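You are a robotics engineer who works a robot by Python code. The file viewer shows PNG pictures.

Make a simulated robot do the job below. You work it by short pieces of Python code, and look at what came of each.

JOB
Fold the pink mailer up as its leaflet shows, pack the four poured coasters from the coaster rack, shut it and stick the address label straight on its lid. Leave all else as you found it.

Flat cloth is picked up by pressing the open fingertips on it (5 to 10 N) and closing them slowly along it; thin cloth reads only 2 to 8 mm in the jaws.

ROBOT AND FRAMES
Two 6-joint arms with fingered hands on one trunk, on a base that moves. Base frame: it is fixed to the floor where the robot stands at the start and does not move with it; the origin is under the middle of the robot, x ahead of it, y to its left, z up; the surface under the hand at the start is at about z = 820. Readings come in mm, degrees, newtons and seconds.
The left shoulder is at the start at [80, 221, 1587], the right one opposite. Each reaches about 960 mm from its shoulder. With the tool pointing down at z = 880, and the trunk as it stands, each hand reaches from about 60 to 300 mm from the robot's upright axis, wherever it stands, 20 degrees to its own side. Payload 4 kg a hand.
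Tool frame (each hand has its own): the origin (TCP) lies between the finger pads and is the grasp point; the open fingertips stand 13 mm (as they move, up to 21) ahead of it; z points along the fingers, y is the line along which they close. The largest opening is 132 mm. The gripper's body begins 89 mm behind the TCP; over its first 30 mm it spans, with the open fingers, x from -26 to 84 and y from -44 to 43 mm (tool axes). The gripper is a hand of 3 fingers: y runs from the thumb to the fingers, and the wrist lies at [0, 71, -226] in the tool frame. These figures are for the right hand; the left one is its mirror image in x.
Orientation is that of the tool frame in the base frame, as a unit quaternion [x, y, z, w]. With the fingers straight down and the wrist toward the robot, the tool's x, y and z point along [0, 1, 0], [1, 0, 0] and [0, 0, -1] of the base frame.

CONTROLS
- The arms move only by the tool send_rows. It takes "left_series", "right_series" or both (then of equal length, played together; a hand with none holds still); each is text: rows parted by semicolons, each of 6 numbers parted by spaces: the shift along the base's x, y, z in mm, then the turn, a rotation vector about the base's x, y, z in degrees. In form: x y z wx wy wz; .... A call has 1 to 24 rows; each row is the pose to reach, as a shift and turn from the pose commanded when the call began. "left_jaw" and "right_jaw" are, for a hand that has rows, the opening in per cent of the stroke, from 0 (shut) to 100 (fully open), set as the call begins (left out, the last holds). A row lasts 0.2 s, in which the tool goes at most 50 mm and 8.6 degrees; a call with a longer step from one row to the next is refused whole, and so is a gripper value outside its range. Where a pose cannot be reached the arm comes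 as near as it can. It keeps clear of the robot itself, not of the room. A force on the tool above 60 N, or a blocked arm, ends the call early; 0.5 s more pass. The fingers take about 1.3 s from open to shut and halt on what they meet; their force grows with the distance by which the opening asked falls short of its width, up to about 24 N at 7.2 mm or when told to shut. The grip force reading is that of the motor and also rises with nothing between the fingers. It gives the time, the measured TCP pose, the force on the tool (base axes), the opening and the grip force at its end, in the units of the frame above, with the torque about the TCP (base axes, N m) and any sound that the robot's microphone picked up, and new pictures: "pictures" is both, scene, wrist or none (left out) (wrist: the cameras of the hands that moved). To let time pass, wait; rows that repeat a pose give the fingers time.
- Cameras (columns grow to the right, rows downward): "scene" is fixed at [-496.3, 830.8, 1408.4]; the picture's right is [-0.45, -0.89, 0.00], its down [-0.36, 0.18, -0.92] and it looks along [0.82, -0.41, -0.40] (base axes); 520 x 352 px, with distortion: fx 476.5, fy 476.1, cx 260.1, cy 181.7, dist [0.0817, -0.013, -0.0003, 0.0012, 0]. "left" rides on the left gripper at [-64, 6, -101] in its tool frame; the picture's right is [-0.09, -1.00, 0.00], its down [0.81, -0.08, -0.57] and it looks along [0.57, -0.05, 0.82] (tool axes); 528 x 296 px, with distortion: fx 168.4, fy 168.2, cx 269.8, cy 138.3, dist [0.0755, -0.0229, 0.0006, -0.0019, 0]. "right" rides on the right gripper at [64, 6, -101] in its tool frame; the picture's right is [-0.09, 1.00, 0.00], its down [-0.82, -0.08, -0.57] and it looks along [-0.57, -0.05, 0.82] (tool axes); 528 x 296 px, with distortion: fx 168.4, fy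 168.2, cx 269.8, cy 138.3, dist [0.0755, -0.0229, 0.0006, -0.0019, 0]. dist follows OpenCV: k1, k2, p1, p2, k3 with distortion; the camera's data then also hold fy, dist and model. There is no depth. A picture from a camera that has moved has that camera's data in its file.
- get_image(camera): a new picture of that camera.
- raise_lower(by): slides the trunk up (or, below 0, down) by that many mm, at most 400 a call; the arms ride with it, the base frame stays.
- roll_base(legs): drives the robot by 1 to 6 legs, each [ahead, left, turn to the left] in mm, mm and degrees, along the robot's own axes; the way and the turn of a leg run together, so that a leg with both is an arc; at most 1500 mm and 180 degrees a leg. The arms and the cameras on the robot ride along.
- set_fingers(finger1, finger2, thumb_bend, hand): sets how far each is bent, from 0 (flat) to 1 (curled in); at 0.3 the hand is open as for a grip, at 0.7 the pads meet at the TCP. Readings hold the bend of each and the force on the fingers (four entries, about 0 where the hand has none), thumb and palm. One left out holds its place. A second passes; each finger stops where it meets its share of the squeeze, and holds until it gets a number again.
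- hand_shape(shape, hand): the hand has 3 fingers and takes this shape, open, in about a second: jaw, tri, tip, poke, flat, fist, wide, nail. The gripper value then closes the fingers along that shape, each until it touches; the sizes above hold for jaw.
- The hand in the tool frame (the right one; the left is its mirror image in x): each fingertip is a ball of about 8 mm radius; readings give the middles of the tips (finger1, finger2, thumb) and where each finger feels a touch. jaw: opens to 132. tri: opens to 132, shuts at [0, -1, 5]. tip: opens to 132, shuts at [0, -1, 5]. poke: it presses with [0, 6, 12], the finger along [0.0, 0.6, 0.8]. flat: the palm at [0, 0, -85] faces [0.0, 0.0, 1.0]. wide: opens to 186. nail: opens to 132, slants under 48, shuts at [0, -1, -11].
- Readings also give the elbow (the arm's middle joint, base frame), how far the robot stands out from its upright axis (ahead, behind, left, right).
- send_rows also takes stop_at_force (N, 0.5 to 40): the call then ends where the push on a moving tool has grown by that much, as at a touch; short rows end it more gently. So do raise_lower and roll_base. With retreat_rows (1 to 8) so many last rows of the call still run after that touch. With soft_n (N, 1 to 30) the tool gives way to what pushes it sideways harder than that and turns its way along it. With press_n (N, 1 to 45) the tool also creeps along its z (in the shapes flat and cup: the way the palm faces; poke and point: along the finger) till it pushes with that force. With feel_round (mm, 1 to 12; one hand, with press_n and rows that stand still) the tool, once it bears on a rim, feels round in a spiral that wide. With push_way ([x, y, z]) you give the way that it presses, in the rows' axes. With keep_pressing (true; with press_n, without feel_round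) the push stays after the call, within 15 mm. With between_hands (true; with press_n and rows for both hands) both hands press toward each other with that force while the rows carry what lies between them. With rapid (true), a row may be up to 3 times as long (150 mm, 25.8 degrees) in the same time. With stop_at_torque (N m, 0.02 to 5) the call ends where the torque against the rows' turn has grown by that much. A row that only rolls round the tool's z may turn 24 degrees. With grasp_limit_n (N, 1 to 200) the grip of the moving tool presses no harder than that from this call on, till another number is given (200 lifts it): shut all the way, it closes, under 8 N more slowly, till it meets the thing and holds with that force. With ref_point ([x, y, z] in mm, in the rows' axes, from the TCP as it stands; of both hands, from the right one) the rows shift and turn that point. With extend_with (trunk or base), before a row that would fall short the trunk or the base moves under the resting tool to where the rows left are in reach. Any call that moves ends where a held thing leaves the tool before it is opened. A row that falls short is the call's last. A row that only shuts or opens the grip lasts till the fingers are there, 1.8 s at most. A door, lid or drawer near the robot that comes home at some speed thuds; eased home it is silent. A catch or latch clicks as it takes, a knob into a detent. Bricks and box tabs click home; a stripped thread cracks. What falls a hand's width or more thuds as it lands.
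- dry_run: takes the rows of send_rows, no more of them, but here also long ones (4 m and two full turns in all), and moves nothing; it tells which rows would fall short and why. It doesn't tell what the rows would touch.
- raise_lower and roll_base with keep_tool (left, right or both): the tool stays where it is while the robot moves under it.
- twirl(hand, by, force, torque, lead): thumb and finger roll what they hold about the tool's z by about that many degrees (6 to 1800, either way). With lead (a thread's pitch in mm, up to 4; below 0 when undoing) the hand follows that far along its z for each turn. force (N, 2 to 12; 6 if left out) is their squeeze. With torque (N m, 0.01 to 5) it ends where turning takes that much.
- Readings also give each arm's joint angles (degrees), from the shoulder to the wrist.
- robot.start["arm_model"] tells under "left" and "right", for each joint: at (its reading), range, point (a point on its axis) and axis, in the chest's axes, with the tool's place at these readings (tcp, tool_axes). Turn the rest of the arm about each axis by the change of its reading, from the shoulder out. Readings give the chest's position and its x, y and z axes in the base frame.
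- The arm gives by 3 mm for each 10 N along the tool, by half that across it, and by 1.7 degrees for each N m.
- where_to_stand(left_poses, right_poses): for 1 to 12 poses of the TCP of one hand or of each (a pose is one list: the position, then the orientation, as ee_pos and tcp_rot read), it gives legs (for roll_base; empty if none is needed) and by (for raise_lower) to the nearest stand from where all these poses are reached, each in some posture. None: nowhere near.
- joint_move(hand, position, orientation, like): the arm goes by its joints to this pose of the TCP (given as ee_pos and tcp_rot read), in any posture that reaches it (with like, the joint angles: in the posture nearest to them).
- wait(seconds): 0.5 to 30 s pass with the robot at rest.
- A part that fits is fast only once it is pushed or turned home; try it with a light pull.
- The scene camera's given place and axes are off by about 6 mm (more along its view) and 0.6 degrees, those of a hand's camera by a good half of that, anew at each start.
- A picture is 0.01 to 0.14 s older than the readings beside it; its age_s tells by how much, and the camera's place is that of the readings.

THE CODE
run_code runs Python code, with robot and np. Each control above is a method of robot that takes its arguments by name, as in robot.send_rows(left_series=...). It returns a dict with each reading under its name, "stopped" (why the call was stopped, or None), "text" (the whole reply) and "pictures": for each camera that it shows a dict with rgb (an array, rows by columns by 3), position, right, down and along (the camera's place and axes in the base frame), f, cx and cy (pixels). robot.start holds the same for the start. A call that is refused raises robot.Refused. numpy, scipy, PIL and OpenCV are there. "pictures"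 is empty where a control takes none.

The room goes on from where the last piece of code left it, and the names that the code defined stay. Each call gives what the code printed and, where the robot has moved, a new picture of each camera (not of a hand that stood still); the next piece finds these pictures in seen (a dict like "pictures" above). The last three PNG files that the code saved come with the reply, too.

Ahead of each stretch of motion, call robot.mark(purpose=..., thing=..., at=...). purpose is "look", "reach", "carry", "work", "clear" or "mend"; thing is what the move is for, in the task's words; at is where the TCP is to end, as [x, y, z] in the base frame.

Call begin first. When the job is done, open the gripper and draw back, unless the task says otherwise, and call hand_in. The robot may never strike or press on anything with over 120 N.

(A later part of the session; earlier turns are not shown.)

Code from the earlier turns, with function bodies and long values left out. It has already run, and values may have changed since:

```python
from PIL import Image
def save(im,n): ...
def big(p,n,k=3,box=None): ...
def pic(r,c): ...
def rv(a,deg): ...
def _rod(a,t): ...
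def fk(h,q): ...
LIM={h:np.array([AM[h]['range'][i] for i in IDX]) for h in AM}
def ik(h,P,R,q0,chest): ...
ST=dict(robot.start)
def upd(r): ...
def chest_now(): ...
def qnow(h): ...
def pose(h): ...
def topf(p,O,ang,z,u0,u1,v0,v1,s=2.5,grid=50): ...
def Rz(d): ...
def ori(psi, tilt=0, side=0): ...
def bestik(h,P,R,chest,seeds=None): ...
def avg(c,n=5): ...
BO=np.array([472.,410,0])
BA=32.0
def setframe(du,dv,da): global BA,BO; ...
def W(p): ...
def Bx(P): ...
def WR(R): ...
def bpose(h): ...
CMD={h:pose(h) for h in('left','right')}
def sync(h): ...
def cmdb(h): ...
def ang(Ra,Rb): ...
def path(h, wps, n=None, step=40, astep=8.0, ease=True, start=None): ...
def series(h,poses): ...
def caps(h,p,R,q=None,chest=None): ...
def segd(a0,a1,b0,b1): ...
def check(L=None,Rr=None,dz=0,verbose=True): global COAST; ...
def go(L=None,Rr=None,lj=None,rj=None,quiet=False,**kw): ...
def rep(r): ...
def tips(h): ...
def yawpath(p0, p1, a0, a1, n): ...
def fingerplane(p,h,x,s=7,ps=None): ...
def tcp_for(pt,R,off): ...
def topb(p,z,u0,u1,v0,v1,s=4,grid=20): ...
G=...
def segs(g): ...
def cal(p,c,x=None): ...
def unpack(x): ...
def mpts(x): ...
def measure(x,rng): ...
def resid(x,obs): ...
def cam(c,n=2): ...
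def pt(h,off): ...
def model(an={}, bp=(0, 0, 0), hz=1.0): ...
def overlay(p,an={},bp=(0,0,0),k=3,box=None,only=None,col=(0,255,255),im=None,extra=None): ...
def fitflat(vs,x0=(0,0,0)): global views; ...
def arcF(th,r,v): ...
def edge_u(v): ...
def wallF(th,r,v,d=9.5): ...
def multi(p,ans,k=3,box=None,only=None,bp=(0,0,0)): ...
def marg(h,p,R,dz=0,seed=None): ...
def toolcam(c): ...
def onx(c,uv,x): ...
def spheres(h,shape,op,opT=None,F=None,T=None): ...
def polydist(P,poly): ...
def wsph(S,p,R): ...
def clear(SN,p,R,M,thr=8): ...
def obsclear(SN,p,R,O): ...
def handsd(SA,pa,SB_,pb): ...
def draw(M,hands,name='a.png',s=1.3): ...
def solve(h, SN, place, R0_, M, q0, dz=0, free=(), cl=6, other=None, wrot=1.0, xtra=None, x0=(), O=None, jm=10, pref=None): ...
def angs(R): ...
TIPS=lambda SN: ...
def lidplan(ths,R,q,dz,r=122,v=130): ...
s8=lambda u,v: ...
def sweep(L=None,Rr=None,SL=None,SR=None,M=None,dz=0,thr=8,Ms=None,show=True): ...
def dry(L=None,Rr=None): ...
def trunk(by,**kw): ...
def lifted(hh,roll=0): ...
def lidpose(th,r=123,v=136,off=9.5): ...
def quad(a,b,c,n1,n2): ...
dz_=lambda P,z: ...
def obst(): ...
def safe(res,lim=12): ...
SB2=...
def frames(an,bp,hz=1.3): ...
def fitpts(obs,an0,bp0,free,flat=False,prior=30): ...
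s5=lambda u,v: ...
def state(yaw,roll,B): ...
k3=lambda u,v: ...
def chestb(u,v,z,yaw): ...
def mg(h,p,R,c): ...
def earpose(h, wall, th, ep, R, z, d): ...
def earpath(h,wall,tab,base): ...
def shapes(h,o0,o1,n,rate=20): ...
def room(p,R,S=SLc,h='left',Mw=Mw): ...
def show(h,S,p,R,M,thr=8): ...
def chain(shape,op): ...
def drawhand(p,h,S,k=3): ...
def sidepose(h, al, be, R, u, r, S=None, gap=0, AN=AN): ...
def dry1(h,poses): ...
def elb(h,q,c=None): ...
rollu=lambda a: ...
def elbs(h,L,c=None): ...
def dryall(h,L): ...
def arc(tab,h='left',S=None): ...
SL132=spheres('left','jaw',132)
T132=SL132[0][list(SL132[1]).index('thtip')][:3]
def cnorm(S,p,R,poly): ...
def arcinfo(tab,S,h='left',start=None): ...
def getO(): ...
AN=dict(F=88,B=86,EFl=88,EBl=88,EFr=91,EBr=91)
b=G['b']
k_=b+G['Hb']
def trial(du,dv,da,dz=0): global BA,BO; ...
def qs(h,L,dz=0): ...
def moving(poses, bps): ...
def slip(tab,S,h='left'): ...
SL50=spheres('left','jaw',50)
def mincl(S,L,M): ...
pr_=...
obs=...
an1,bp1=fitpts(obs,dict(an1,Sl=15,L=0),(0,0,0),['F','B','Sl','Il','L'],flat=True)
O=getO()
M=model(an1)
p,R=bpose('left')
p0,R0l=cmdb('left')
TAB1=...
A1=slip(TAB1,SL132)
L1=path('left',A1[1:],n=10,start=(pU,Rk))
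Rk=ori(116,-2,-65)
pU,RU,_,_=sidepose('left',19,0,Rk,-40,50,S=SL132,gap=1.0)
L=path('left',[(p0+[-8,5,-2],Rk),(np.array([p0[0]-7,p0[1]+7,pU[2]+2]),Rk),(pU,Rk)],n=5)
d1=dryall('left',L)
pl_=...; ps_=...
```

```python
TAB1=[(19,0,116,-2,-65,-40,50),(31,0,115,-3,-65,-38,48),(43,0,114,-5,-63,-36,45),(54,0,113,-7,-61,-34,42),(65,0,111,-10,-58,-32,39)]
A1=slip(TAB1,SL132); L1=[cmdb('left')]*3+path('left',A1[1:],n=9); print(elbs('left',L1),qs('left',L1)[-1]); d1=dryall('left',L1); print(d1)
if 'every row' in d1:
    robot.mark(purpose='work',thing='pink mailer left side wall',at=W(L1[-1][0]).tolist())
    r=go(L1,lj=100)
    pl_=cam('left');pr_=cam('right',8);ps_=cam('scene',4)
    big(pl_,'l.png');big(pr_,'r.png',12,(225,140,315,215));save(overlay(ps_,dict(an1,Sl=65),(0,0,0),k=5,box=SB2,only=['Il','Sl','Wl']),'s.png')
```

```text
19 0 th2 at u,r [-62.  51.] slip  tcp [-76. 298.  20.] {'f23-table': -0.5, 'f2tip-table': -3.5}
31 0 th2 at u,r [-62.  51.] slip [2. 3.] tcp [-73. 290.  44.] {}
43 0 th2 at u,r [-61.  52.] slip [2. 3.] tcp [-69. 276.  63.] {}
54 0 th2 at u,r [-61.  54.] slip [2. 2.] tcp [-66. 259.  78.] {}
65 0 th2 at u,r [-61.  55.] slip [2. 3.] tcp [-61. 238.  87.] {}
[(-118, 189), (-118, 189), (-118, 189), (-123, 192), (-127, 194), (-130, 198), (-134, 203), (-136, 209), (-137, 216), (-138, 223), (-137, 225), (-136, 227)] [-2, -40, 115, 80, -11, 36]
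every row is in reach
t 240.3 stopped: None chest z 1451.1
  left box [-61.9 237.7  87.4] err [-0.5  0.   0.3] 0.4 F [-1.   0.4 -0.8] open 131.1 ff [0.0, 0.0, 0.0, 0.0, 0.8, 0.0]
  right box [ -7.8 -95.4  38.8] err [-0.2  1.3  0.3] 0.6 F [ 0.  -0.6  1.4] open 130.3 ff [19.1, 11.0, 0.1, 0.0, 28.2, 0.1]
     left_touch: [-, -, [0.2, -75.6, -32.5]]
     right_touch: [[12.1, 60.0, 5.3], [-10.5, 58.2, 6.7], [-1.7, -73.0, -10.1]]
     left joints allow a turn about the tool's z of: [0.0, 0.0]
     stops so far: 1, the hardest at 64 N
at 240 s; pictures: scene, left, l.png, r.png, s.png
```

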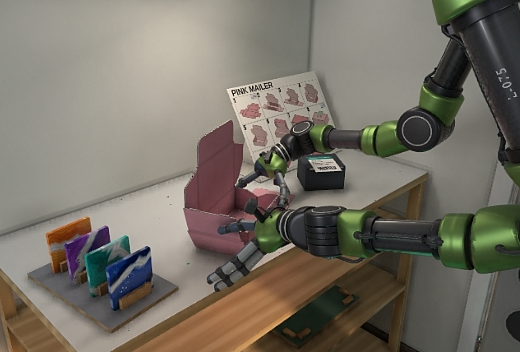

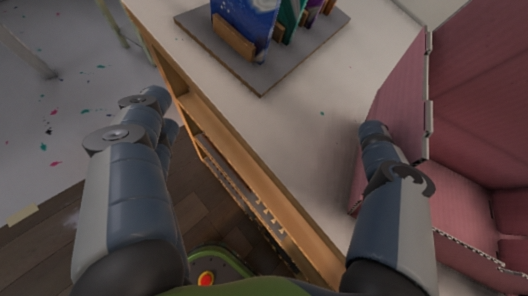

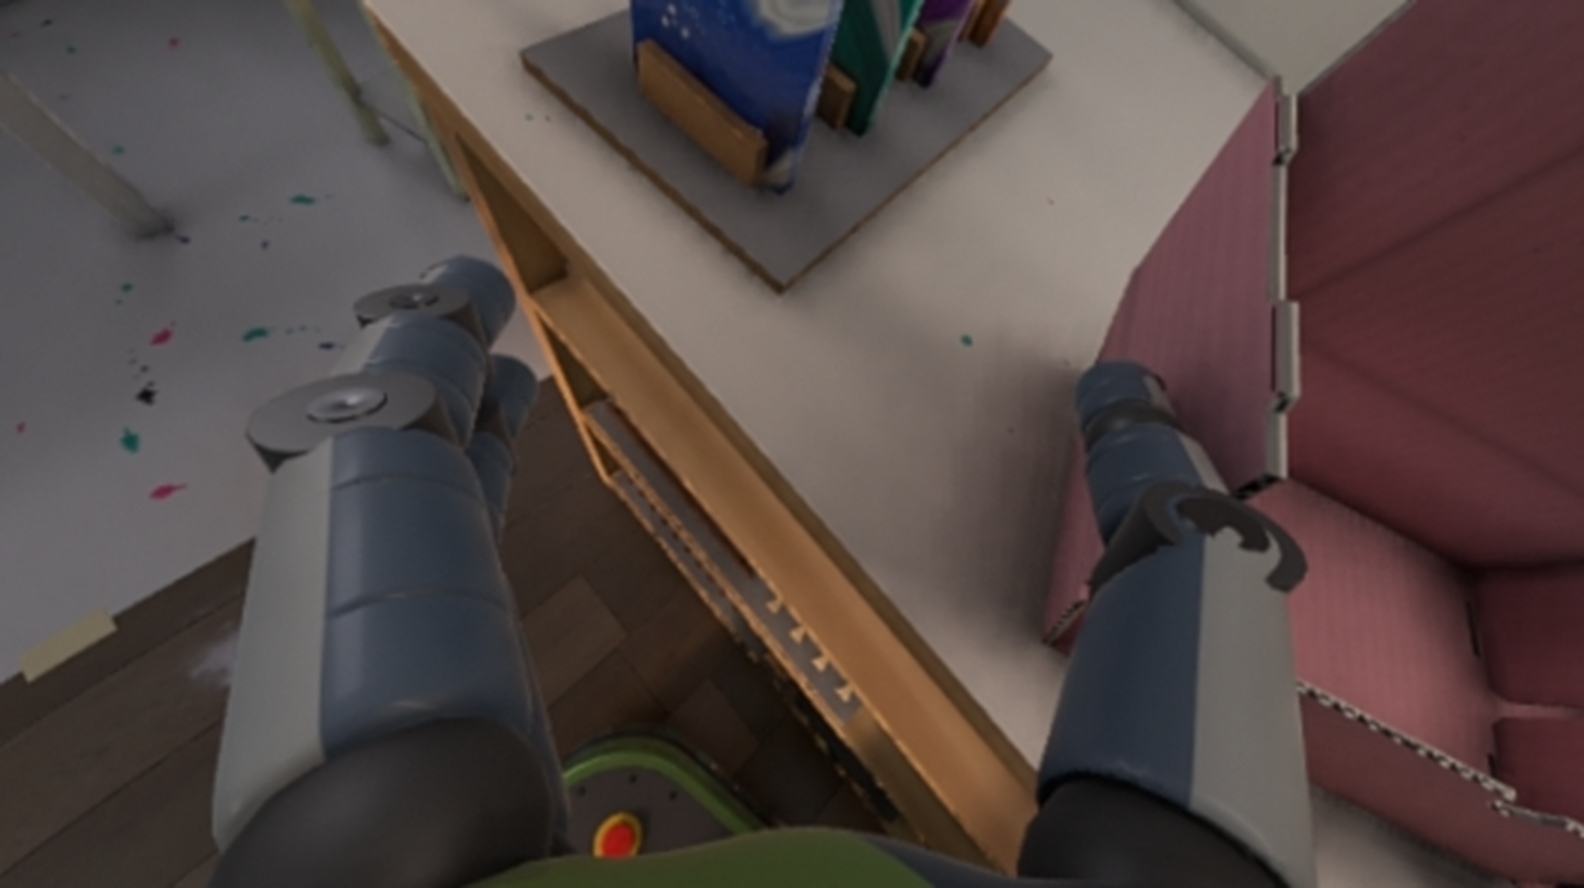

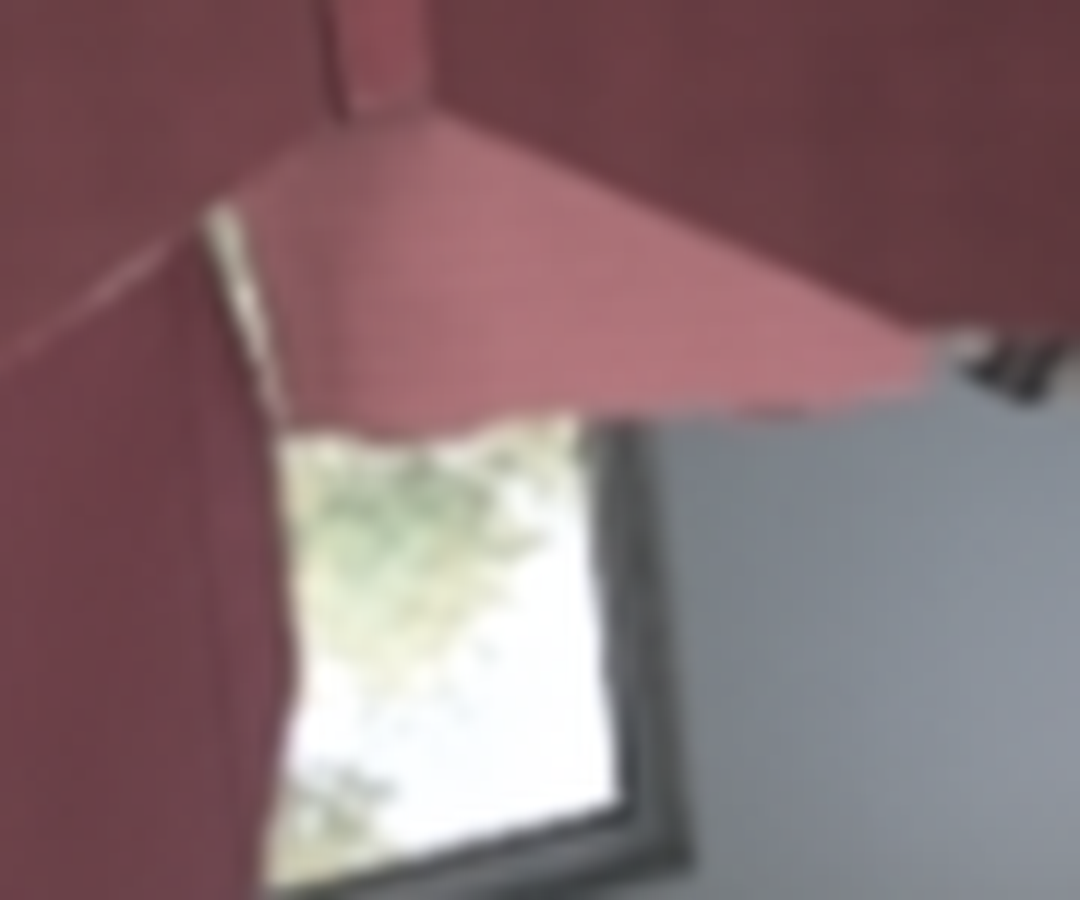

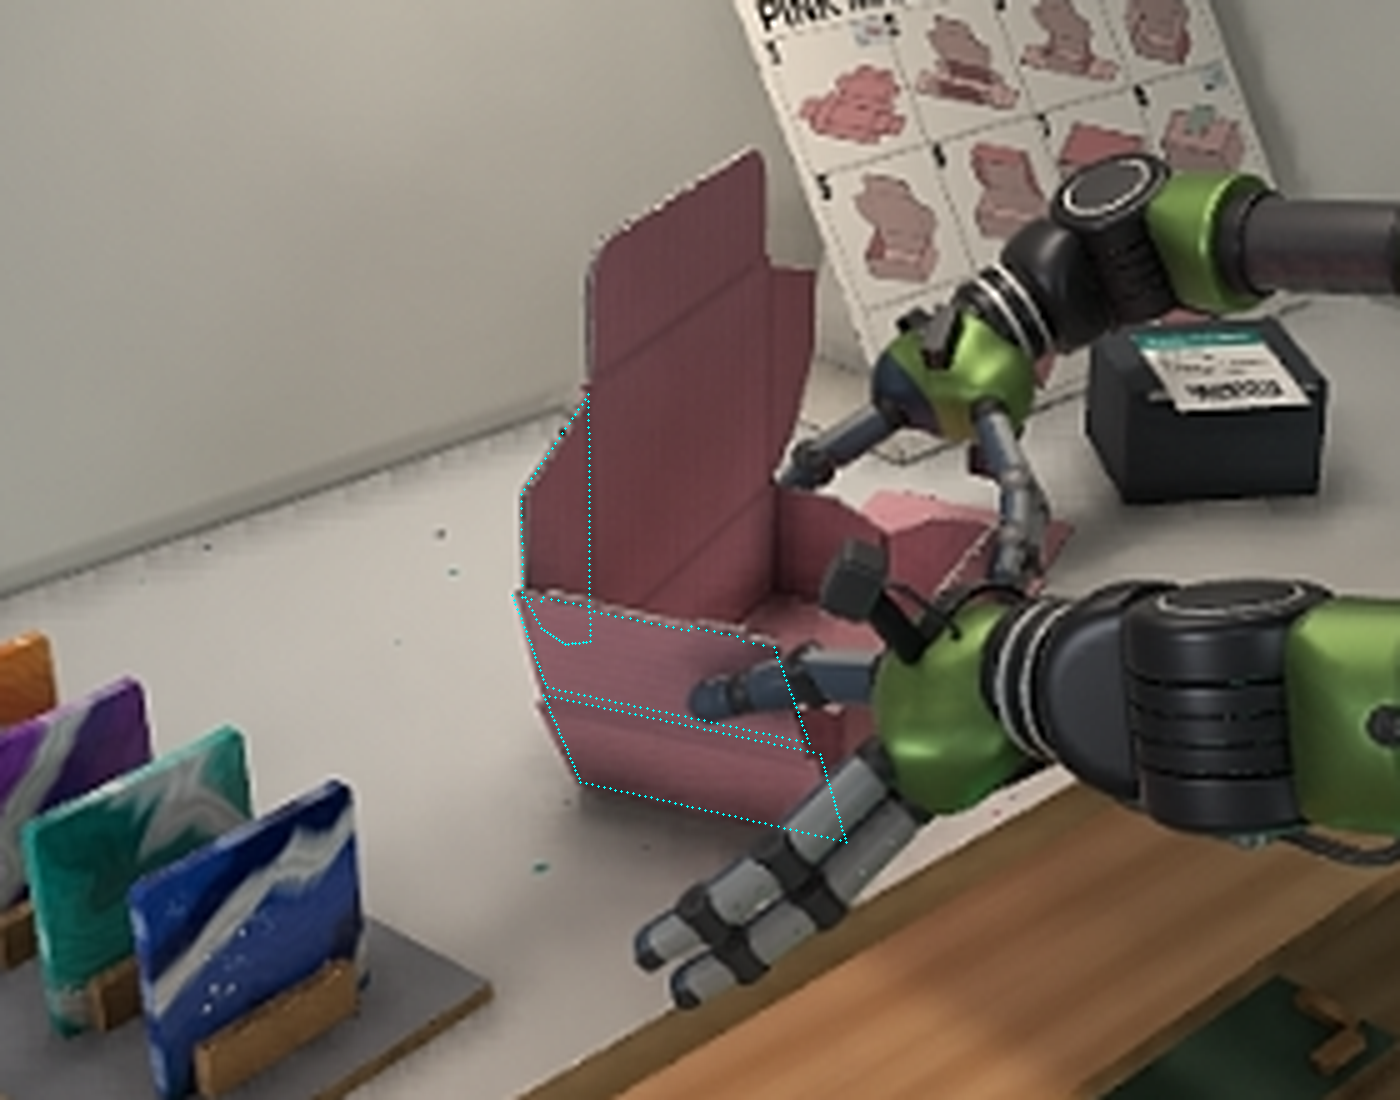

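```python
TAB1=[(65,0,111,-10,-58,-32,39),(76,0,108,-13,-53,-30,39)]
A1=slip(TAB1,SL132); L1=path('left',A1[1:],n=8); d1=dryall('left',L1); print(d1)
r=go(L1,stop_at_force=2.5)
pl_=cam('left');pr_=cam('right',8)
big(pl_,'l.png');big(pr_,'r.png',12,(225,140,315,215))
```

```text
65 0 th2 at u,r [-61.  55.] slip  tcp [-61. 238.  87.] {}
76 0 th2 at u,r [-46.  49.] slip [3. 6.] tcp [-55. 215.  95.] {}
every row is in reach
t 241.7 stopped: stopped in row 5 (left hand): the force on the tool changed by as much as was asked; the commanded pose now lies on the row's line, as far along as the tool got chest z 1451.0
  left box [-59.1 231.   89.5] err [0. 0. 0.] 0.0 F [ 0.4  1.  -0.1] open 131.7 ff [0.0, 0.0, 0.0, 0.1, 0.8, 0.0]
  right box [ -8.3 -95.6  39.1] err [-0.7  1.1  0.6] 0.6 F [-0.2 -0.8  0.3] open 130.3 ff [19.0, 11.1, 0.1, 0.0, 27.8, 0.0]
     left_touch: [-, -, [1.3, -74.3, -30.3]]
     right_touch: [[12.2, 58.8, 4.6], [-11.3, 59.0, 5.5], [-1.4, -74.1, -9.8]]
     left joints allow a turn about the tool's z of: [330.0, 0.0]
     stops so far: 1, the hardest at 64 N
     stopped in row 5 (left hand): the force on the tool changed by as much as was asked; the commanded pose now lies on the row's line, as far along as the tool got
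at 242 s; pictures: scene, left, l.png, r.png
```

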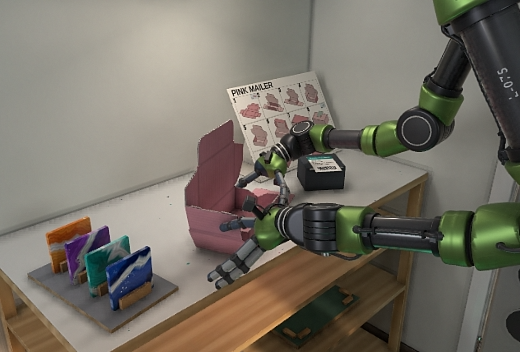

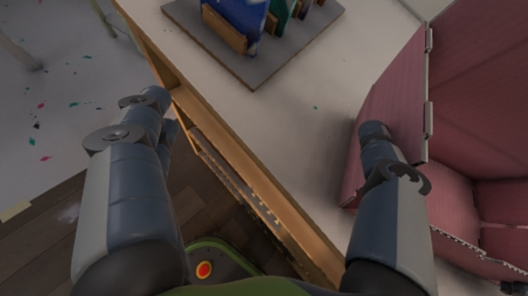

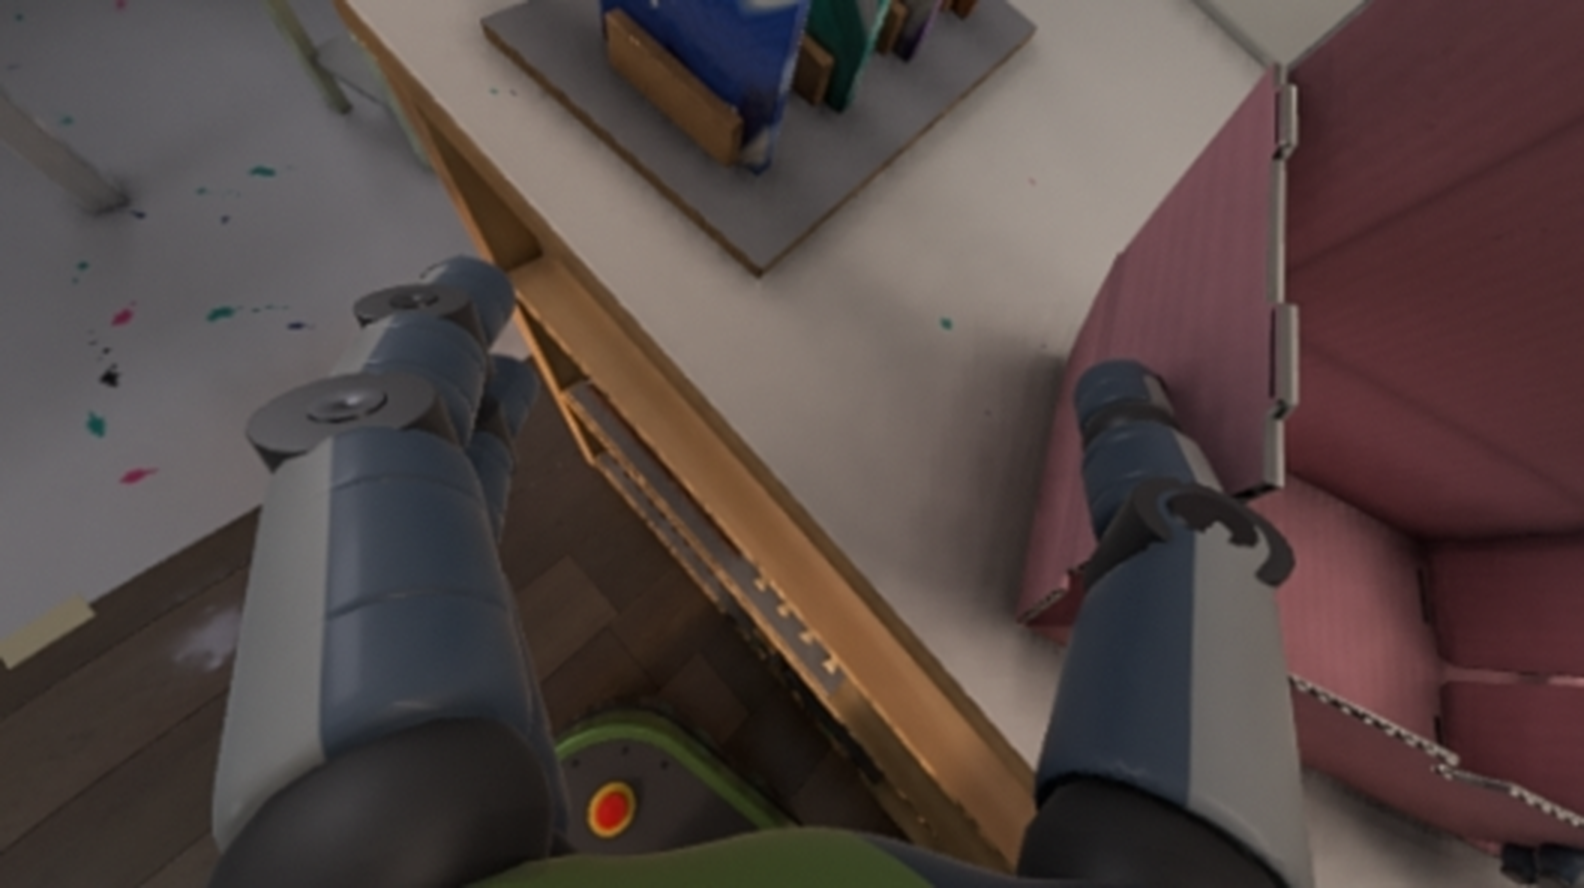

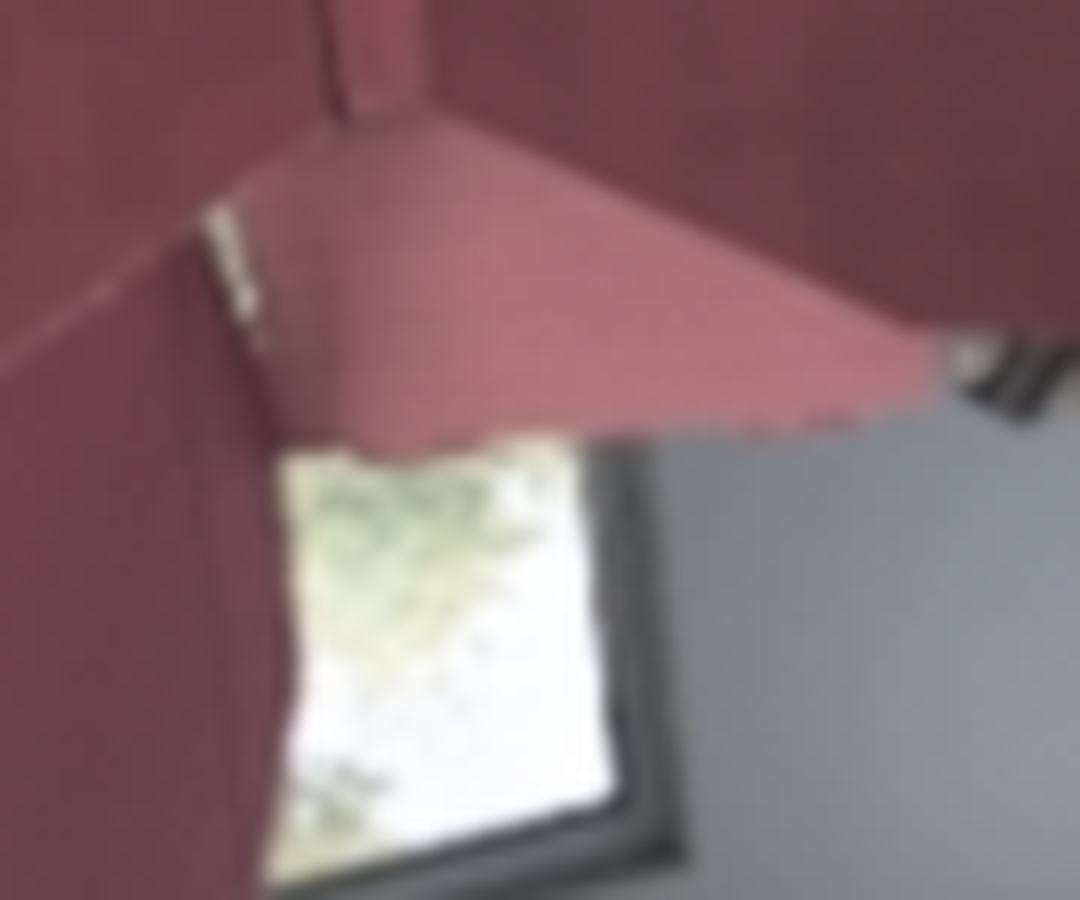

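```python
sync('left')
def wingx(p,rows=(182,194)):
    g=p['rgb'].astype(float).mean(2); o=[]
    for y in range(*rows):
        a=g[y,240:258]; lo,hi=a[:4].mean(),a[-5:].mean(); t=(lo+hi)/2; i=np.argmax(a>t); o.append(240+i-1+(t-a[i-1])/(a[i]-a[i-1]))
    return round(float(np.mean(o)),2)
w0_=wingx(pr_); print(w0_)
r=go(Rr=[cmdb('right')],rj=0,grasp_limit_n=10); print(ST['right_bend'],ST['right_grip_force'],ST['right_fingertips'])
pr_=cam('right',8); print(wingx(pr_)); big(pr_,'r.png',12,(225,140,315,215))
```

```text
248.91
t 242.5 stopped: None chest z 1451.1
  left box [-59.2 230.5  90. ] err [-0.  -0.5  0.5] 1.0 F [-0.2  1.1  0.1] open 130.6 ff [0.0, 0.0, 0.0, 0.0, 1.8, 0.0]
  right box [ -8.  -96.   39.7] err [-0.4  0.6  1.2] 0.6 F [ 0.8 -1.8 -1.4] open 130.8 ff [13.3, 4.9, 0.1, 0.0, 17.2, 0.1]
     left_mean force: [-0.56, 0.67, -0.33]
     left_touch: [-, -, [1.5, -73.5, -31.7]]
     right_mean force: [0.65, -0.9, -0.22]
     right_touch: [[12.2, 60.4, 4.7], [-12.5, 59.3, -17.2], [-0.7, -72.9, -11.0]]
     right joints allow a turn about the tool's z of: [10.0, -80.0]
     stops so far: 1, the hardest at 64 N
[0.36, 0.35, 0.3] 12.4 [[12.4, 64.5, 5.0], [-12.1, 66.1, 7.9], [0.4, -84.3, -1.8]]
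249.02
at 243 s; pictures: scene, r.png
```

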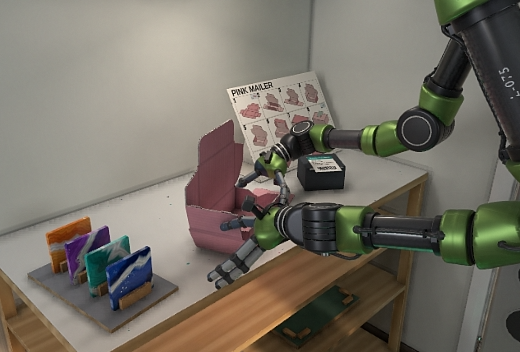

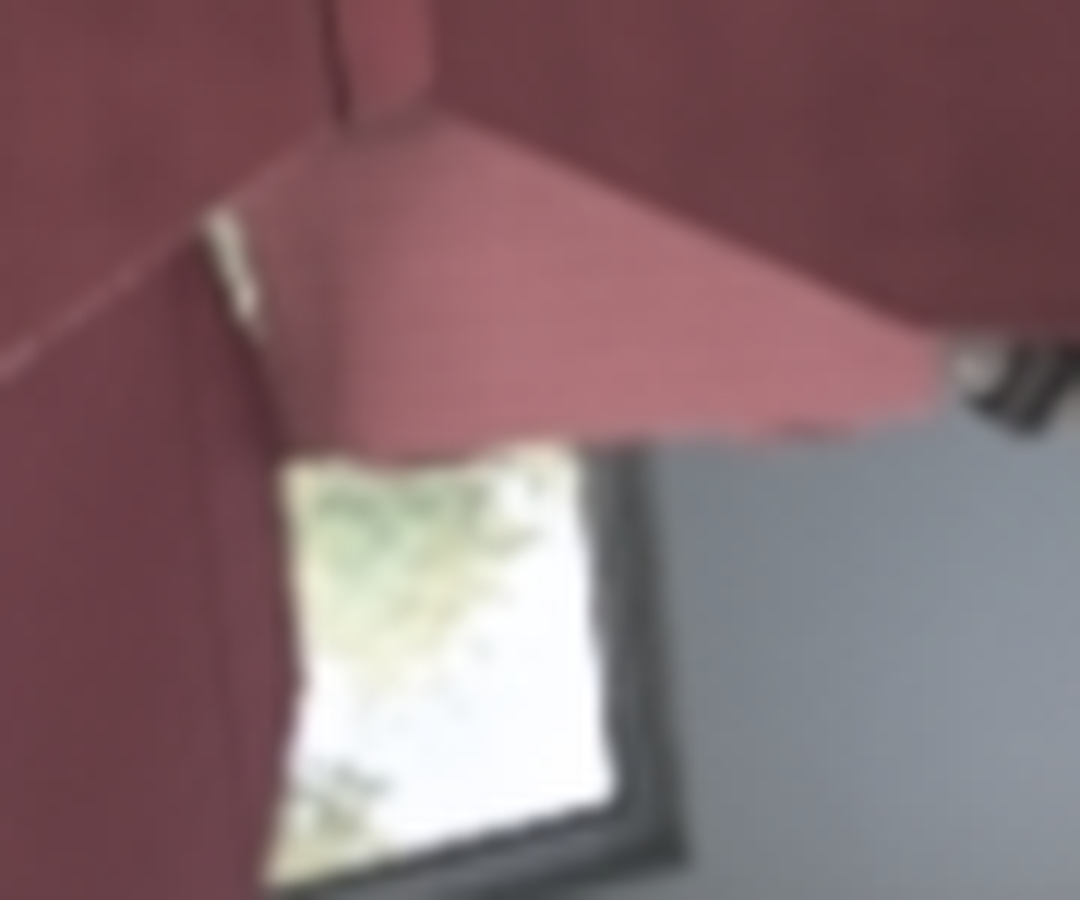

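```python
def sliver(p):
    g=p['rgb'].astype(float)[:,:,1]; return [round(float((g[y,240:253]-g[y,240:253].min()).clip(0).sum())) for y in range(160,178,2)]
def panx(p,rows=(169,172)):
    im=p['rgb'].astype(float); g=im[:,:,0]-im[:,:,2]; o=[]
    for y in range(*rows):
        a=g[y,296:308]; t=(a[:2].mean()+a[-2:].mean())/2; i=np.argmax(a<t); o.append(296+i-1+(t-a[i-1])/(a[i]-a[i-1]))
    return round(float(np.mean(o)),2)
print(wingx(pr_),panx(pr_))
L1=path('left',[A1[0]],n=2)
r=go(L1,quiet=True); pA=cam('right',8); print(wingx(pA),panx(pA),ST['right_finger forces'])
r=go(Rr=[cmdb('right')],rj=0,grasp_limit_n=4); print(ST['right_bend'],ST['right_grip_force'],ST['right_fingertips'])
pr_=cam('right',8); print(wingx(pr_),panx(pr_))
save(np.hstack([np.array(Image.fromarray(p['rgb']).crop((232,145,272,195)).resize((720,900),Image.LANCZOS)) for p in(pA,pr_)]),'r.png')
```

```text
249.02 302.69
250.29 302.74 [12.2, 4.0, 0.0, 0.0, 15.2, 0.0]
t 244.2 stopped: None chest z 1451.1
  left box [-62.4 237.8  85.1] err [-0.9  0.1 -2. ] 1.1 F [-0.8  0.9 -0.4] open 131.8 ff [0.1, 0.1, 0.0, 0.0, 0.7, 0.0]
  right box [ -7.7 -95.8  39.9] err [-0.1  0.8  1.4] 0.6 F [ 0.3 -0.5  1. ] open 126.6 ff [8.6, 2.2, 0.1, 0.0, 10.5, 0.1]
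     left_mean force: [-0.5, 0.46, -0.23]
     left_touch: [-, -, [0.0, -72.7, -36.1]]
     right_mean force: [0.61, -0.17, -0.01]
     right_touch: [[11.8, 61.9, 4.5], [-12.3, 61.2, -17.3], [-1.0, -70.4, -9.6]]
     right joints allow a turn about the tool's z of: [10.0, -80.0]
     stops so far: 1, the hardest at 64 N
[0.34, 0.33, 0.24] 4.0 [[11.7, 66.8, 4.2], [-12.3, 69.1, 6.1], [-0.1, -81.9, 1.8]]
251.16 303.7
at 244 s; pictures: scene, right, left, r.png
```

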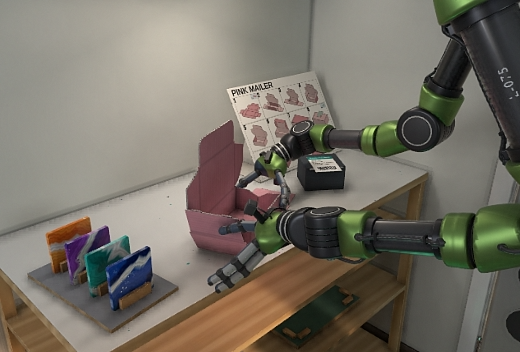

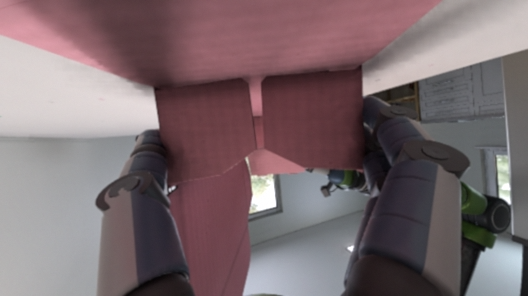

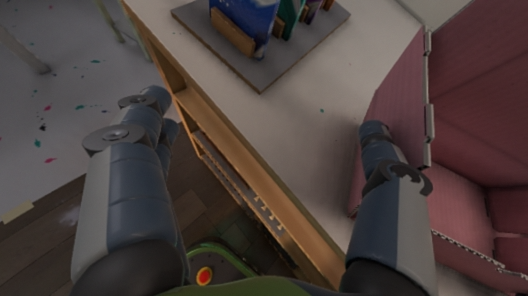

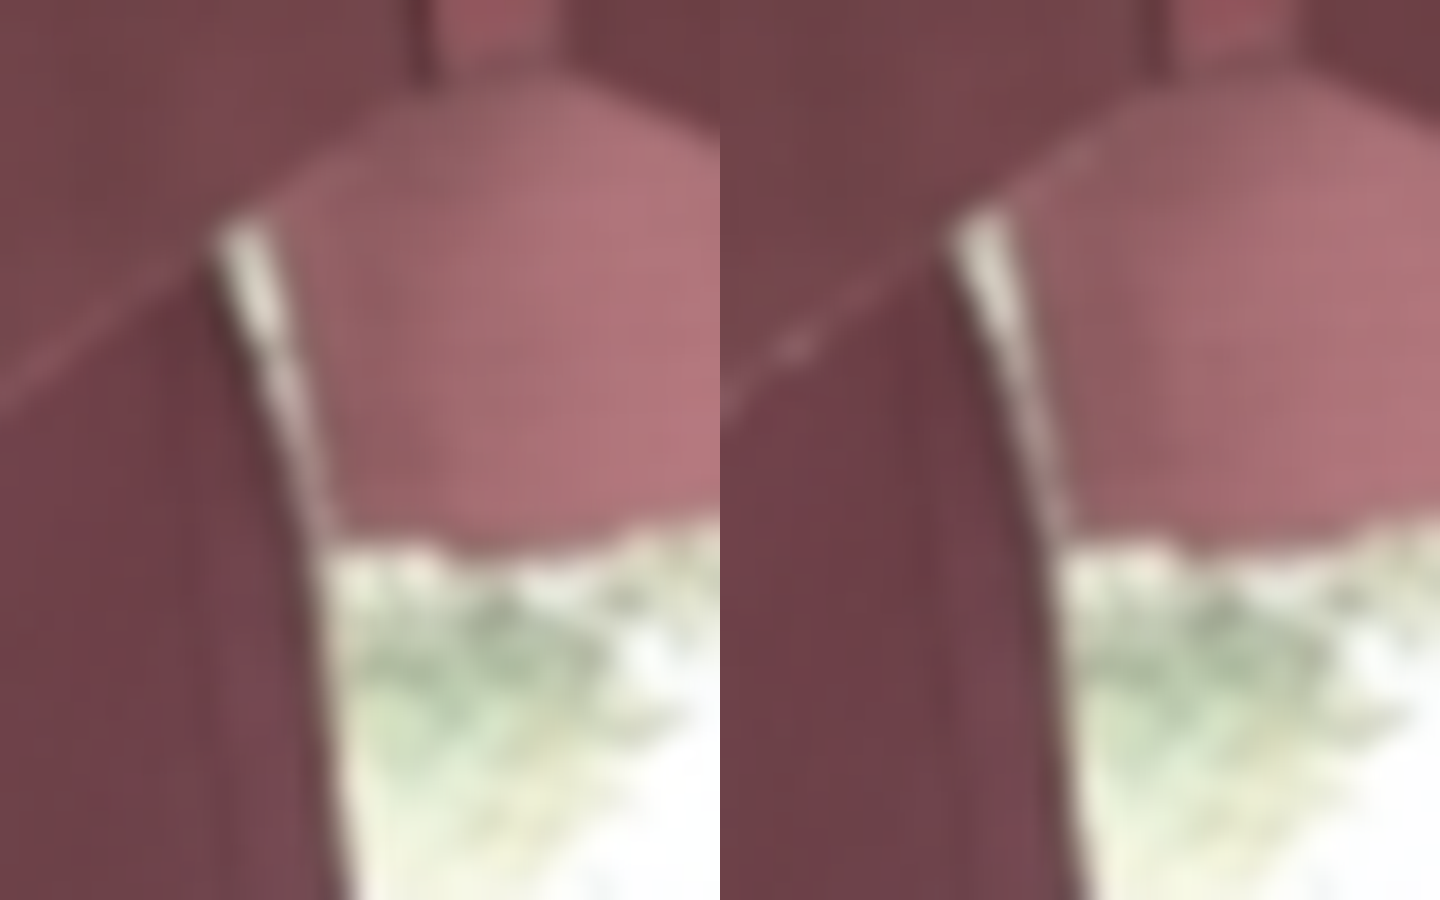

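```python
ch=chest_now(); AN.update(F=92,B=92,L=0.6)
an=dict(AN,Sl=67); Mj=model(an); T=frames(an,(0,0,0))['Il']; nrm=-T[:3,2]; er=T[:3,1]
print(np.round(LIM['left']).tolist(), np.round(qnow('left')))
SS={o:spheres('left','jaw',o) for o in(20,45,70)}
def kpose(R,S,u,depth,M=Mj,T=T):
    tt=S[0][list(S[1]).index('thtip')][:3]; m=np.array([x[0]=='t' for x in S[1]]); n=-T[:3,2]
    p=tcp_for((T@[u,G['so']-depth,1,1])[:3],R,tt); lo,hi=0,60
    for _ in range(9):
        k=(lo+hi)/2
        if (polydist(wsph(S[0],p+n*k,R)[m],M['Il'])-S[0][m,3]-1.4).min()<0: lo=k
        else: hi=k
    return p+n*hi
out=[]
for o,S in SS.items():
  for ps in(100,115,130,145,160):
    for tl in(-10,0,10,20):
      for sd in(-35,-25,-15,-5,5):
        R=ori(ps,tl,sd)
        for u in(44,52,58):
            p=kpose(R,S,u,20); C=wsph(S[0],p,R); d=polydist(C,Mj['Wl'])-S[0][:,3]-1.4; i=d.argmin()
            if d[i]<-3 and C[i,1]<153 and C[i,0]<58:
                out.append((o,ps,tl,sd,u,round(d[i],1),str(S[1][i]),np.round(C[i]).tolist(),p)); break
print(len(out))
for x in out:
    R=ori(*x[1:4]); m0,m1=marg('left',x[-1],R,0,seed=qnow('left')),marg('left',x[-1],R,85,seed=qnow('left'))
    if (m0 and m0[0]>3) or (m1 and m1[0]>3): print(x[:-1],round(ang(R,cmdb('left')[1])),m0,m1)
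```

```text
[[-107.0, 107.0], [-66.0, 124.0], [2.0, 147.0], [-164.0, 164.0], [-115.0, 115.0], [-172.0, 172.0]] [ -1. -40. 115.  83. -12.  34.]
9
(20, 130, 20, -25, 52, np.float64(-5.7), 'palm', [39.0, 153.0, 184.0]) 49 (35, [-7, -1, 107, -6, -78, 137]) (33, [-7, -2, 94, -6, -63, 138])
(20, 145, 20, -35, 58, np.float64(-17.4), 'palm', [48.0, 139.0, 175.0]) 52 (18, [-13, 0, 102, -23, -75, 153]) (12, [-13, 1, 88, -25, -62, 160])
(20, 145, 20, -25, 44, np.float64(-12.3), 'palm', [47.0, 151.0, 184.0]) 57 (18, [-9, 1, 105, -14, -80, 153]) (14, [-9, 0, 91, -15, -66, 157])
(70, 160, 20, -35, 52, np.float64(-6.7), 'palm', [39.0, 147.0, 183.0]) 63 (4, [-15, 1, 103, -29, -83, 168]) (-2, [-15, 1, 89, -31, -71, 175])
at 244 s; pictures: none, as the robot has not moved
```

```python
def kpose(R,S,u,depth,M=Mj,T=T):
    tt=S[0][list(S[1]).index('thtip')][:3]; n=-T[:3,2]; n2=np.array([0,0.5,0.866]) 
    p=tcp_for((T@[u,G['so']-depth,1,1])[:3],R,tt); lo,hi=0,70
    for _ in range(10):
        k=(lo+hi)/2
        if (polydist(wsph(S[0],p+n*k,R),M['Il'])-S[0][:,3]-1.4).min()<0: lo=k
        else: hi=k
    return p+n*hi
out=[]
SS={o:spheres('left','jaw',o) for o in(20,45)}
for o,S in SS.items():
  for ps in(105,115,125,135):
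    for tl in(15,22,30):
      for sd in(-35,-28,-20,-12):
        R=ori(ps,tl,sd)
        for u in(40,46,52,58):
            p=kpose(R,S,u,10); C=wsph(S[0],p,R); d=np.minimum(polydist(C,Mj['Wl']),polydist(C,Mj['L']))-S[0][:,3]-1.4; i=d.argmin()
            if d[i]<-6:
                nm,nv=cnorm(S,p,R,Mj['Il']); n2=cnorm(S,p,R,Mj['Wl'])
                out.append((o,ps,tl,sd,u,float(round(d[i],1)),str(S[1][i]),np.round(C[i]).tolist(),n2[1].tolist(),nm,nv.tolist(),p)); break
for x in out:
    R=ori(*x[1:4]); m0=marg('left',x[-1],R,0,seed=qnow('left'))
    if (m0 and m0[0]>8): print(x[:-1],round(ang(R,cmdb('left')[1])),m0[0])
```

```text
(20, 105, 30, -12, 58, -7.6, 'palm', [50.0, 163.0, 188.0], [0.45, -0.35, -0.82], 'th1', [-0.0, -0.84, -0.54]) 60 19
(20, 115, 30, -20, 58, -9.6, 'palm', [46.0, 159.0, 185.0], [0.71, -0.27, -0.66], 'th1', [-0.0, -0.89, -0.45]) 55 26
(20, 115, 30, -12, 46, -7.1, 'palm', [49.0, 163.0, 188.0], [0.51, -0.32, -0.8], 'th1', [-0.0, -0.86, -0.51]) 61 20
(20, 125, 30, -28, 52, -6.4, 'palm', [38.0, 152.0, 179.0], [0.96, -0.11, -0.24], 'th1', [-0.0, -0.99, -0.16]) 53 31
(20, 125, 30, -20, 46, -9.5, 'palm', [46.0, 158.0, 185.0], [0.73, -0.26, -0.64], 'th1', [-0.0, -0.91, -0.41]) 58 25
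(20, 125, 30, -12, 40, -8.4, 'palm', [53.0, 163.0, 189.0], [0.31, -0.35, -0.88], 'th1', [-0.0, -0.85, -0.53]) 64 20
(20, 135, 15, -20, 58, -8.2, 'th1', [64.0, 155.0, 174.0], [-0.91, -0.14, -0.4], 'th2', [-0.81, -0.54, -0.22]) 52 28
(20, 135, 22, -35, 58, -6.3, 'palm', [38.0, 153.0, 179.0], [0.96, -0.11, -0.24], 'th1', [-0.0, -0.91, -0.41]) 47 32
(20, 135, 22, -28, 58, -10.1, 'palm', [48.0, 157.0, 186.0], [0.61, -0.29, -0.73], 'th1', [-0.39, -0.68, -0.62]) 51 31
(20, 135, 22, -20, 52, -7.5, 'th1', [62.0, 161.0, 171.0], [-0.45, -0.89, -0.04], 'th1', [-0.55, -0.71, -0.43]) 56 29
(20, 135, 30, -35, 52, -9.1, 'palm', [40.0, 145.0, 173.0], [1.0, -0.0, 0.05], 'th1', [-0.0, -0.92, 0.39]) 53 33
(20, 135, 30, -28, 40, -7.2, 'palm', [39.0, 151.0, 179.0], [0.97, -0.11, -0.23], 'th1', [-0.0, -0.99, -0.13]) 57 29
(20, 135, 30, -20, 40, -12.8, 'palm', [51.0, 159.0, 185.0], [0.53, -0.31, -0.79], 'th1', [-0.0, -0.94, -0.33]) 62 24
(20, 135, 30, -12, 40, -7.7, 'palm', [63.0, 160.0, 191.0], [-0.19, -0.35, -0.92], 'th1', [-0.34, -0.94, -0.03]) 67 20
(45, 135, 15, -20, 58, -6.8, 'th1', [59.0, 162.0, 169.0], [0.06, -1.0, 0.0], 'th2', [-0.46, -0.74, -0.49]) 52 29
(45, 135, 22, -20, 58, -7.0, 'th1', [63.0, 161.0, 171.0], [-0.5, -0.86, -0.02], 'th1', [-0.77, -0.51, -0.38]) 56 29
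(45, 135, 30, -35, 58, -6.6, 'palm', [39.0, 153.0, 179.0], [0.96, -0.12, -0.26], 'th1', [-0.0, -0.95, -0.3]) 53 33
(45, 135, 30, -28, 52, -7.0, 'palm', [43.0, 158.0, 186.0], [0.76, -0.25, -0.6], 'th1', [-0.0, -0.87, -0.5]) 57 28
(45, 135, 30, -20, 52, -6.7, 'th1', [62.0, 162.0, 170.0], [-0.36, -0.93, -0.02], 'th1', [-0.45, -0.83, -0.32]) 62 23
at 244 s; pictures: none, as the robot has not moved
```

```python
S46=spheres('left','jaw',46)
def off(S,nm): return S[0][list(S[1]).index(nm)][:3]
def dpose(h,al,be,R,u,r,S,dig='f',gap=0,an0=None,pan='I'):
    s=1 if h=='left' else -1; n_='l' if s>0 else 'r'; an=dict(an0 or AN); an.update({'S'+n_:al,'I'+n_:be}); T=frames(an,(0,0,0))[pan+n_]; n=-T[:3,2]; M=model(an)
    tt=off(S,'thtip') if dig=='t' else (off(S,'f1tip')+off(S,'f2tip'))/2
    p=tcp_for((T@[u,s*((G['s2'] if pan=='I' else G['a'])+r),1,1])[:3]+n*9.4,R,tt); m=np.array([x[0]==dig for x in S[1]])
    for k in np.arange(30,-3,-0.25):
        if (polydist(wsph(S[0],p+n*k,R)[m],M[pan+n_])-S[0][m,3]-1.4).min()<gap: break
    return p+n*k,R,M
def info(h,S,p,R,M,thr=5,tag=''):
    t={k:np.round(p+R@off(S,k+'tip')).astype(int).tolist() for k in('th','f1','f2')}
    print(tag,np.round(p).astype(int).tolist(),angs(R),t,{a+'-'+b_:v for (a,b_),v in clear(S,p,R,M,thr).items()},{o:round(d.min()) for o,d in obsclear(S,p,R,O).items() if d.min()<35})
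rad=lambda x:(round(float(np.hypot(x[1]-108.2,x[2]-1.3))),round(float(np.degrees(np.arctan2(x[2]-1.3,x[1]-108.2)))))
for o3 in[(108,-45,-55),(115,-45,-55),(120,-48,-50),(110,-48,-40),(120,-45,-65)]:
    R=ori(*o3); a=np.radians(62); p=tcp_for([-5,108.2+152*np.cos(a),1.3+152*np.sin(a)],R,off(S46,'thtip'))
    Lx=path('left',[(p,R)],n=8)
    print(o3,np.round(p),[rad(p+R@off(S46,k)) for k in('f1tip','f2tip')],elbs('left',Lx)[1::2],qs('left',Lx)[-1],{o:round(d.min()) for o,d in obsclear(S46,p,R,O).items() if d.min()<45})
```

```text
(108, -45, -55) [-15. 201. 115.] [(156, 39), (133, 39)] [(-129, 207), (-119, 193), (-107, 186), (-93, 185)] [12, -33, 105, 127, -40, 14] {}
(115, -45, -55) [-18. 200. 115.] [(154, 39), (131, 39)] [(-130, 220), (-122, 217), (-113, 218), (-102, 222)] [-1, -34, 106, 155, -29, -12] {}
(120, -48, -50) [-19. 198. 114.] [(150, 39), (127, 40)] [(-130, 222), (-122, 220), (-113, 222), (-102, 227)] [-3, -34, 106, 163, -27, -15] {}
(110, -48, -40) [-15. 200. 115.] [(151, 38), (131, 39)] [(-127, 191), (-109, 166), (-88, 155), (-67, 154)] [25, -30, 108, 105, -54, 45] {}
(120, -45, -65) [-20. 198. 115.] [(154, 39), (130, 39)] [(-127, 243), (-112, 259), (-93, 272), (-71, 279)] [-22, -31, 100, 213, -39, -72] {}
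at 244 s; pictures: none, as the robot has not moved
```

```python
W1=dpose('left',54,0,ori(113,-25,-56),-25,42,S46,'t'); W2=dpose('left',62,0,ori(113,-47,-52),-6,56,S46,'t')
R=ori(113,-48,-52); a=np.radians(62); W3=(tcp_for([-2,108.2+154*np.cos(a),1.3+154*np.sin(a)],R,off(S46,'thtip')),R,model(dict(AN,Sl=44)))
W4=dpose('left',52,0,ori(111,-36,-48),0,46,S46); W5=dpose('left',64,0,ori(106,-20,-42),22,44,S46); W6=dpose('left',65,0,ori(105,-18,-42),41,44,S46); W7=dpose('left',78,0,ori(104,-14,-40),42,44,S46); W8=dpose('left',90,0,ori(98,-6,-36),-2,46,S46)
for i,w in enumerate([W1,W2,W3,W4,W5,W6,W7,W8]): info('left',S46,*w,tag='W%d'%(i+1))
La=path('left',[W1[:2]],n=5); Lb=path('left',[W2[:2],W3[:2]],step=8,astep=6,start=W1[:2]); Lc=path('left',[w[:2] for w in(W4,W5,W6,W7,W8)],step=15,astep=6,start=W3[:2])
print(len(Lb),len(Lc),elbs('left',La+Lb+Lc)); print(qs('left',La+Lb+Lc)[::2]); print(dryall('left',La+Lb+Lc))
print([min(clear(spheres('left','jaw',o),p,R,{'Il':model(dict(AN,Sl=68))['Il']},90).values()) for (p,R),o in zip(La,(132,)*5)])
```

```text
W1 [-39, 234, 61] [113, -25, -56] {'th': [-25, 209, 72], 'f1': [-42, 267, 55], 'f2': [-51, 254, 37]} {'th1-Il': -8.8, 'th2-Il': -1.4} {}
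W2 [-18, 212, 84] [113, -47, -52] {'th': [-6, 192, 105], 'f1': [-18, 240, 66], 'f2': [-26, 221, 53]} {'th1-Il': 0.8, 'th2-Il': -0.0} {}
W3 [-14, 200, 116] [113, -48, -52] {'th': [-2, 180, 137], 'f1': [-13, 228, 97], 'f2': [-21, 209, 84]} {'f2tip-Il': 0.8, 'f23-Il': 1.5, 'f22-Il': 2.3} {}
W4 [5, 175, 105] [111, -36, -48] {'th': [17, 151, 122], 'f1': [6, 206, 92], 'f2': [-6, 190, 77]} {'f21-Il': -0.0} {}
W5 [26, 145, 116] [106, -20, -42] {'th': [37, 116, 124], 'f1': [30, 177, 110], 'f2': [14, 167, 95]} {'f22-Il': 3.5, 'f23-Il': 3.1, 'f21-Il': -0.1, 'f2tip-Il': 2.6} {}
W6 [45, 140, 118] [105, -18, -42] {'th': [56, 111, 124], 'f1': [49, 173, 112], 'f2': [33, 163, 97]} {'thtip-Wl': -3.2, 'th3-Wl': -0.5, 'th2-Wl': 4.5, 'f23-Il': 0.3, 'f22-Il': 0.7, 'f12-Il': 2.8, 'f21-Il': 0.3, 'f13-Il': 2.4, 'f2tip-Il': -0.1, 'f1tip-Il': 2.0} {}
W7 [46, 115, 126] [104, -14, -40] {'th': [56, 86, 131], 'f1': [50, 148, 123], 'f2': [34, 140, 108]} {'thtip-L': -3.9, 'th3-L': -1.3, 'th2-L': 3.3, 'f1tip-Wl': 1.9, 'thtip-Wl': 2.6, 'f1tip-Il': 4.6, 'f23-Il': 1.2, 'f22-Il': 3.3, 'f2tip-Il': -0.2} {}
W8 [-1, 89, 129] [98, -6, -36] {'th': [6, 59, 129], 'f1': [8, 122, 129], 'f2': [-12, 118, 115]} {'f1tip-Il': 4.1, 'f23-Il': 2.3, 'f2tip-Il': -0.0} {}
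10 12 [(-131, 220), (-127, 212), (-121, 206), (-115, 201), (-109, 197), (-105, 192), (-101, 188), (-96, 186), (-92, 184), (-87, 184), (-87, 186), (-89, 188), (-92, 191), (-94, 193), (-96, 196), (-89, 203), (-80, 210), (-70, 215), (-58, 219), (-42, 222), (-25, 223), (-10, 224), (0, 228), (3, 230), (0, 233), (0, 236), (0, 239)]
[[0, -39, 113, 95, -13, 23], [4, -37, 109, 112, -19, 10], [7, -35, 104, 122, -25, 4], [10, -34, 103, 126, -32, 6], [12, -33, 101, 131, -38, 8], [12, -32, 100, 135, -41, 9], [10, -33, 103, 136, -38, 9], [8, -33, 105, 137, -36, 9], [3, -30, 109, 112, -26, 29], [0, -27, 113, 71, -27, 66], [-2, -21, 115, 48, -35, 87], [-6, -17, 115, 36, -39, 98], [-10, -17, 118, 28, -45, 104], [-15, -18, 121, 23, -51, 108]]
left hand would fall short: row 7, 8, 9, 10, 11 (row 7: the arm would meet the robot's body; short by 5.0 mm and 3.0 degrees; another posture of the arm reaches the last pose; with extend_with the rob
[7.8, 9.4, 10.7, 12.2, 10.6]
at 244 s; pictures: scene
```

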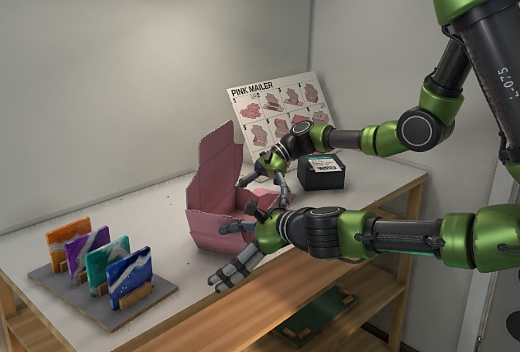

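```python
R=ori(117,-48,-52); a=np.radians(62); pW3=tcp_for([-2,108.2+155*np.cos(a),1.3+155*np.sin(a)],R,off(S46,'thtip'))
La=path('left',[(np.array([-42,228,80.]),ori(115,-27,-56))],n=5); Lb=path('left',[(np.array([-22,208,96.]),ori(117,-46,-52)),(pW3,R)],n=7,start=La[-1])
def alpha(S,p,R,dig):
    m=np.array([x[0]==dig for x in S[1]]); C=wsph(S[0],p,R)[m]
    for al in range(80,20,-1):
        if (polydist(C,model(dict(AN,Sl=al))['Il'])-S[0][m,3]-1.4).min()<0: return al
Sx=shapes('left',132,46,12,16)
print([(alpha(S,p,R_,'t'),alpha(S,p,R_,'f')) for S,(p,R_) in zip(Sx,La+Lb)]); print([alpha(SL132,p,R_,'t') for p,R_ in La])
print(elbs('left',La+Lb),qs('left',La+Lb)[-1]); d1=dryall('left',La+Lb); print(d1)
```

```text
[(64, None), (64, None), (65, None), (65, None), (64, None), (64, 26), (64, 28), (63, 30), (63, 32), (63, 33), (62, 37), (None, 44)]
[65, 66, 66, 66, 66]
[(-133, 224), (-129, 221), (-126, 218), (-122, 217), (-118, 215), (-115, 213), (-112, 211), (-109, 210), (-106, 209), (-102, 209), (-100, 211), (-100, 216)] [1, -34, 106, 153, -30, -7]
every row is in reach
at 244 s; pictures: scene
```

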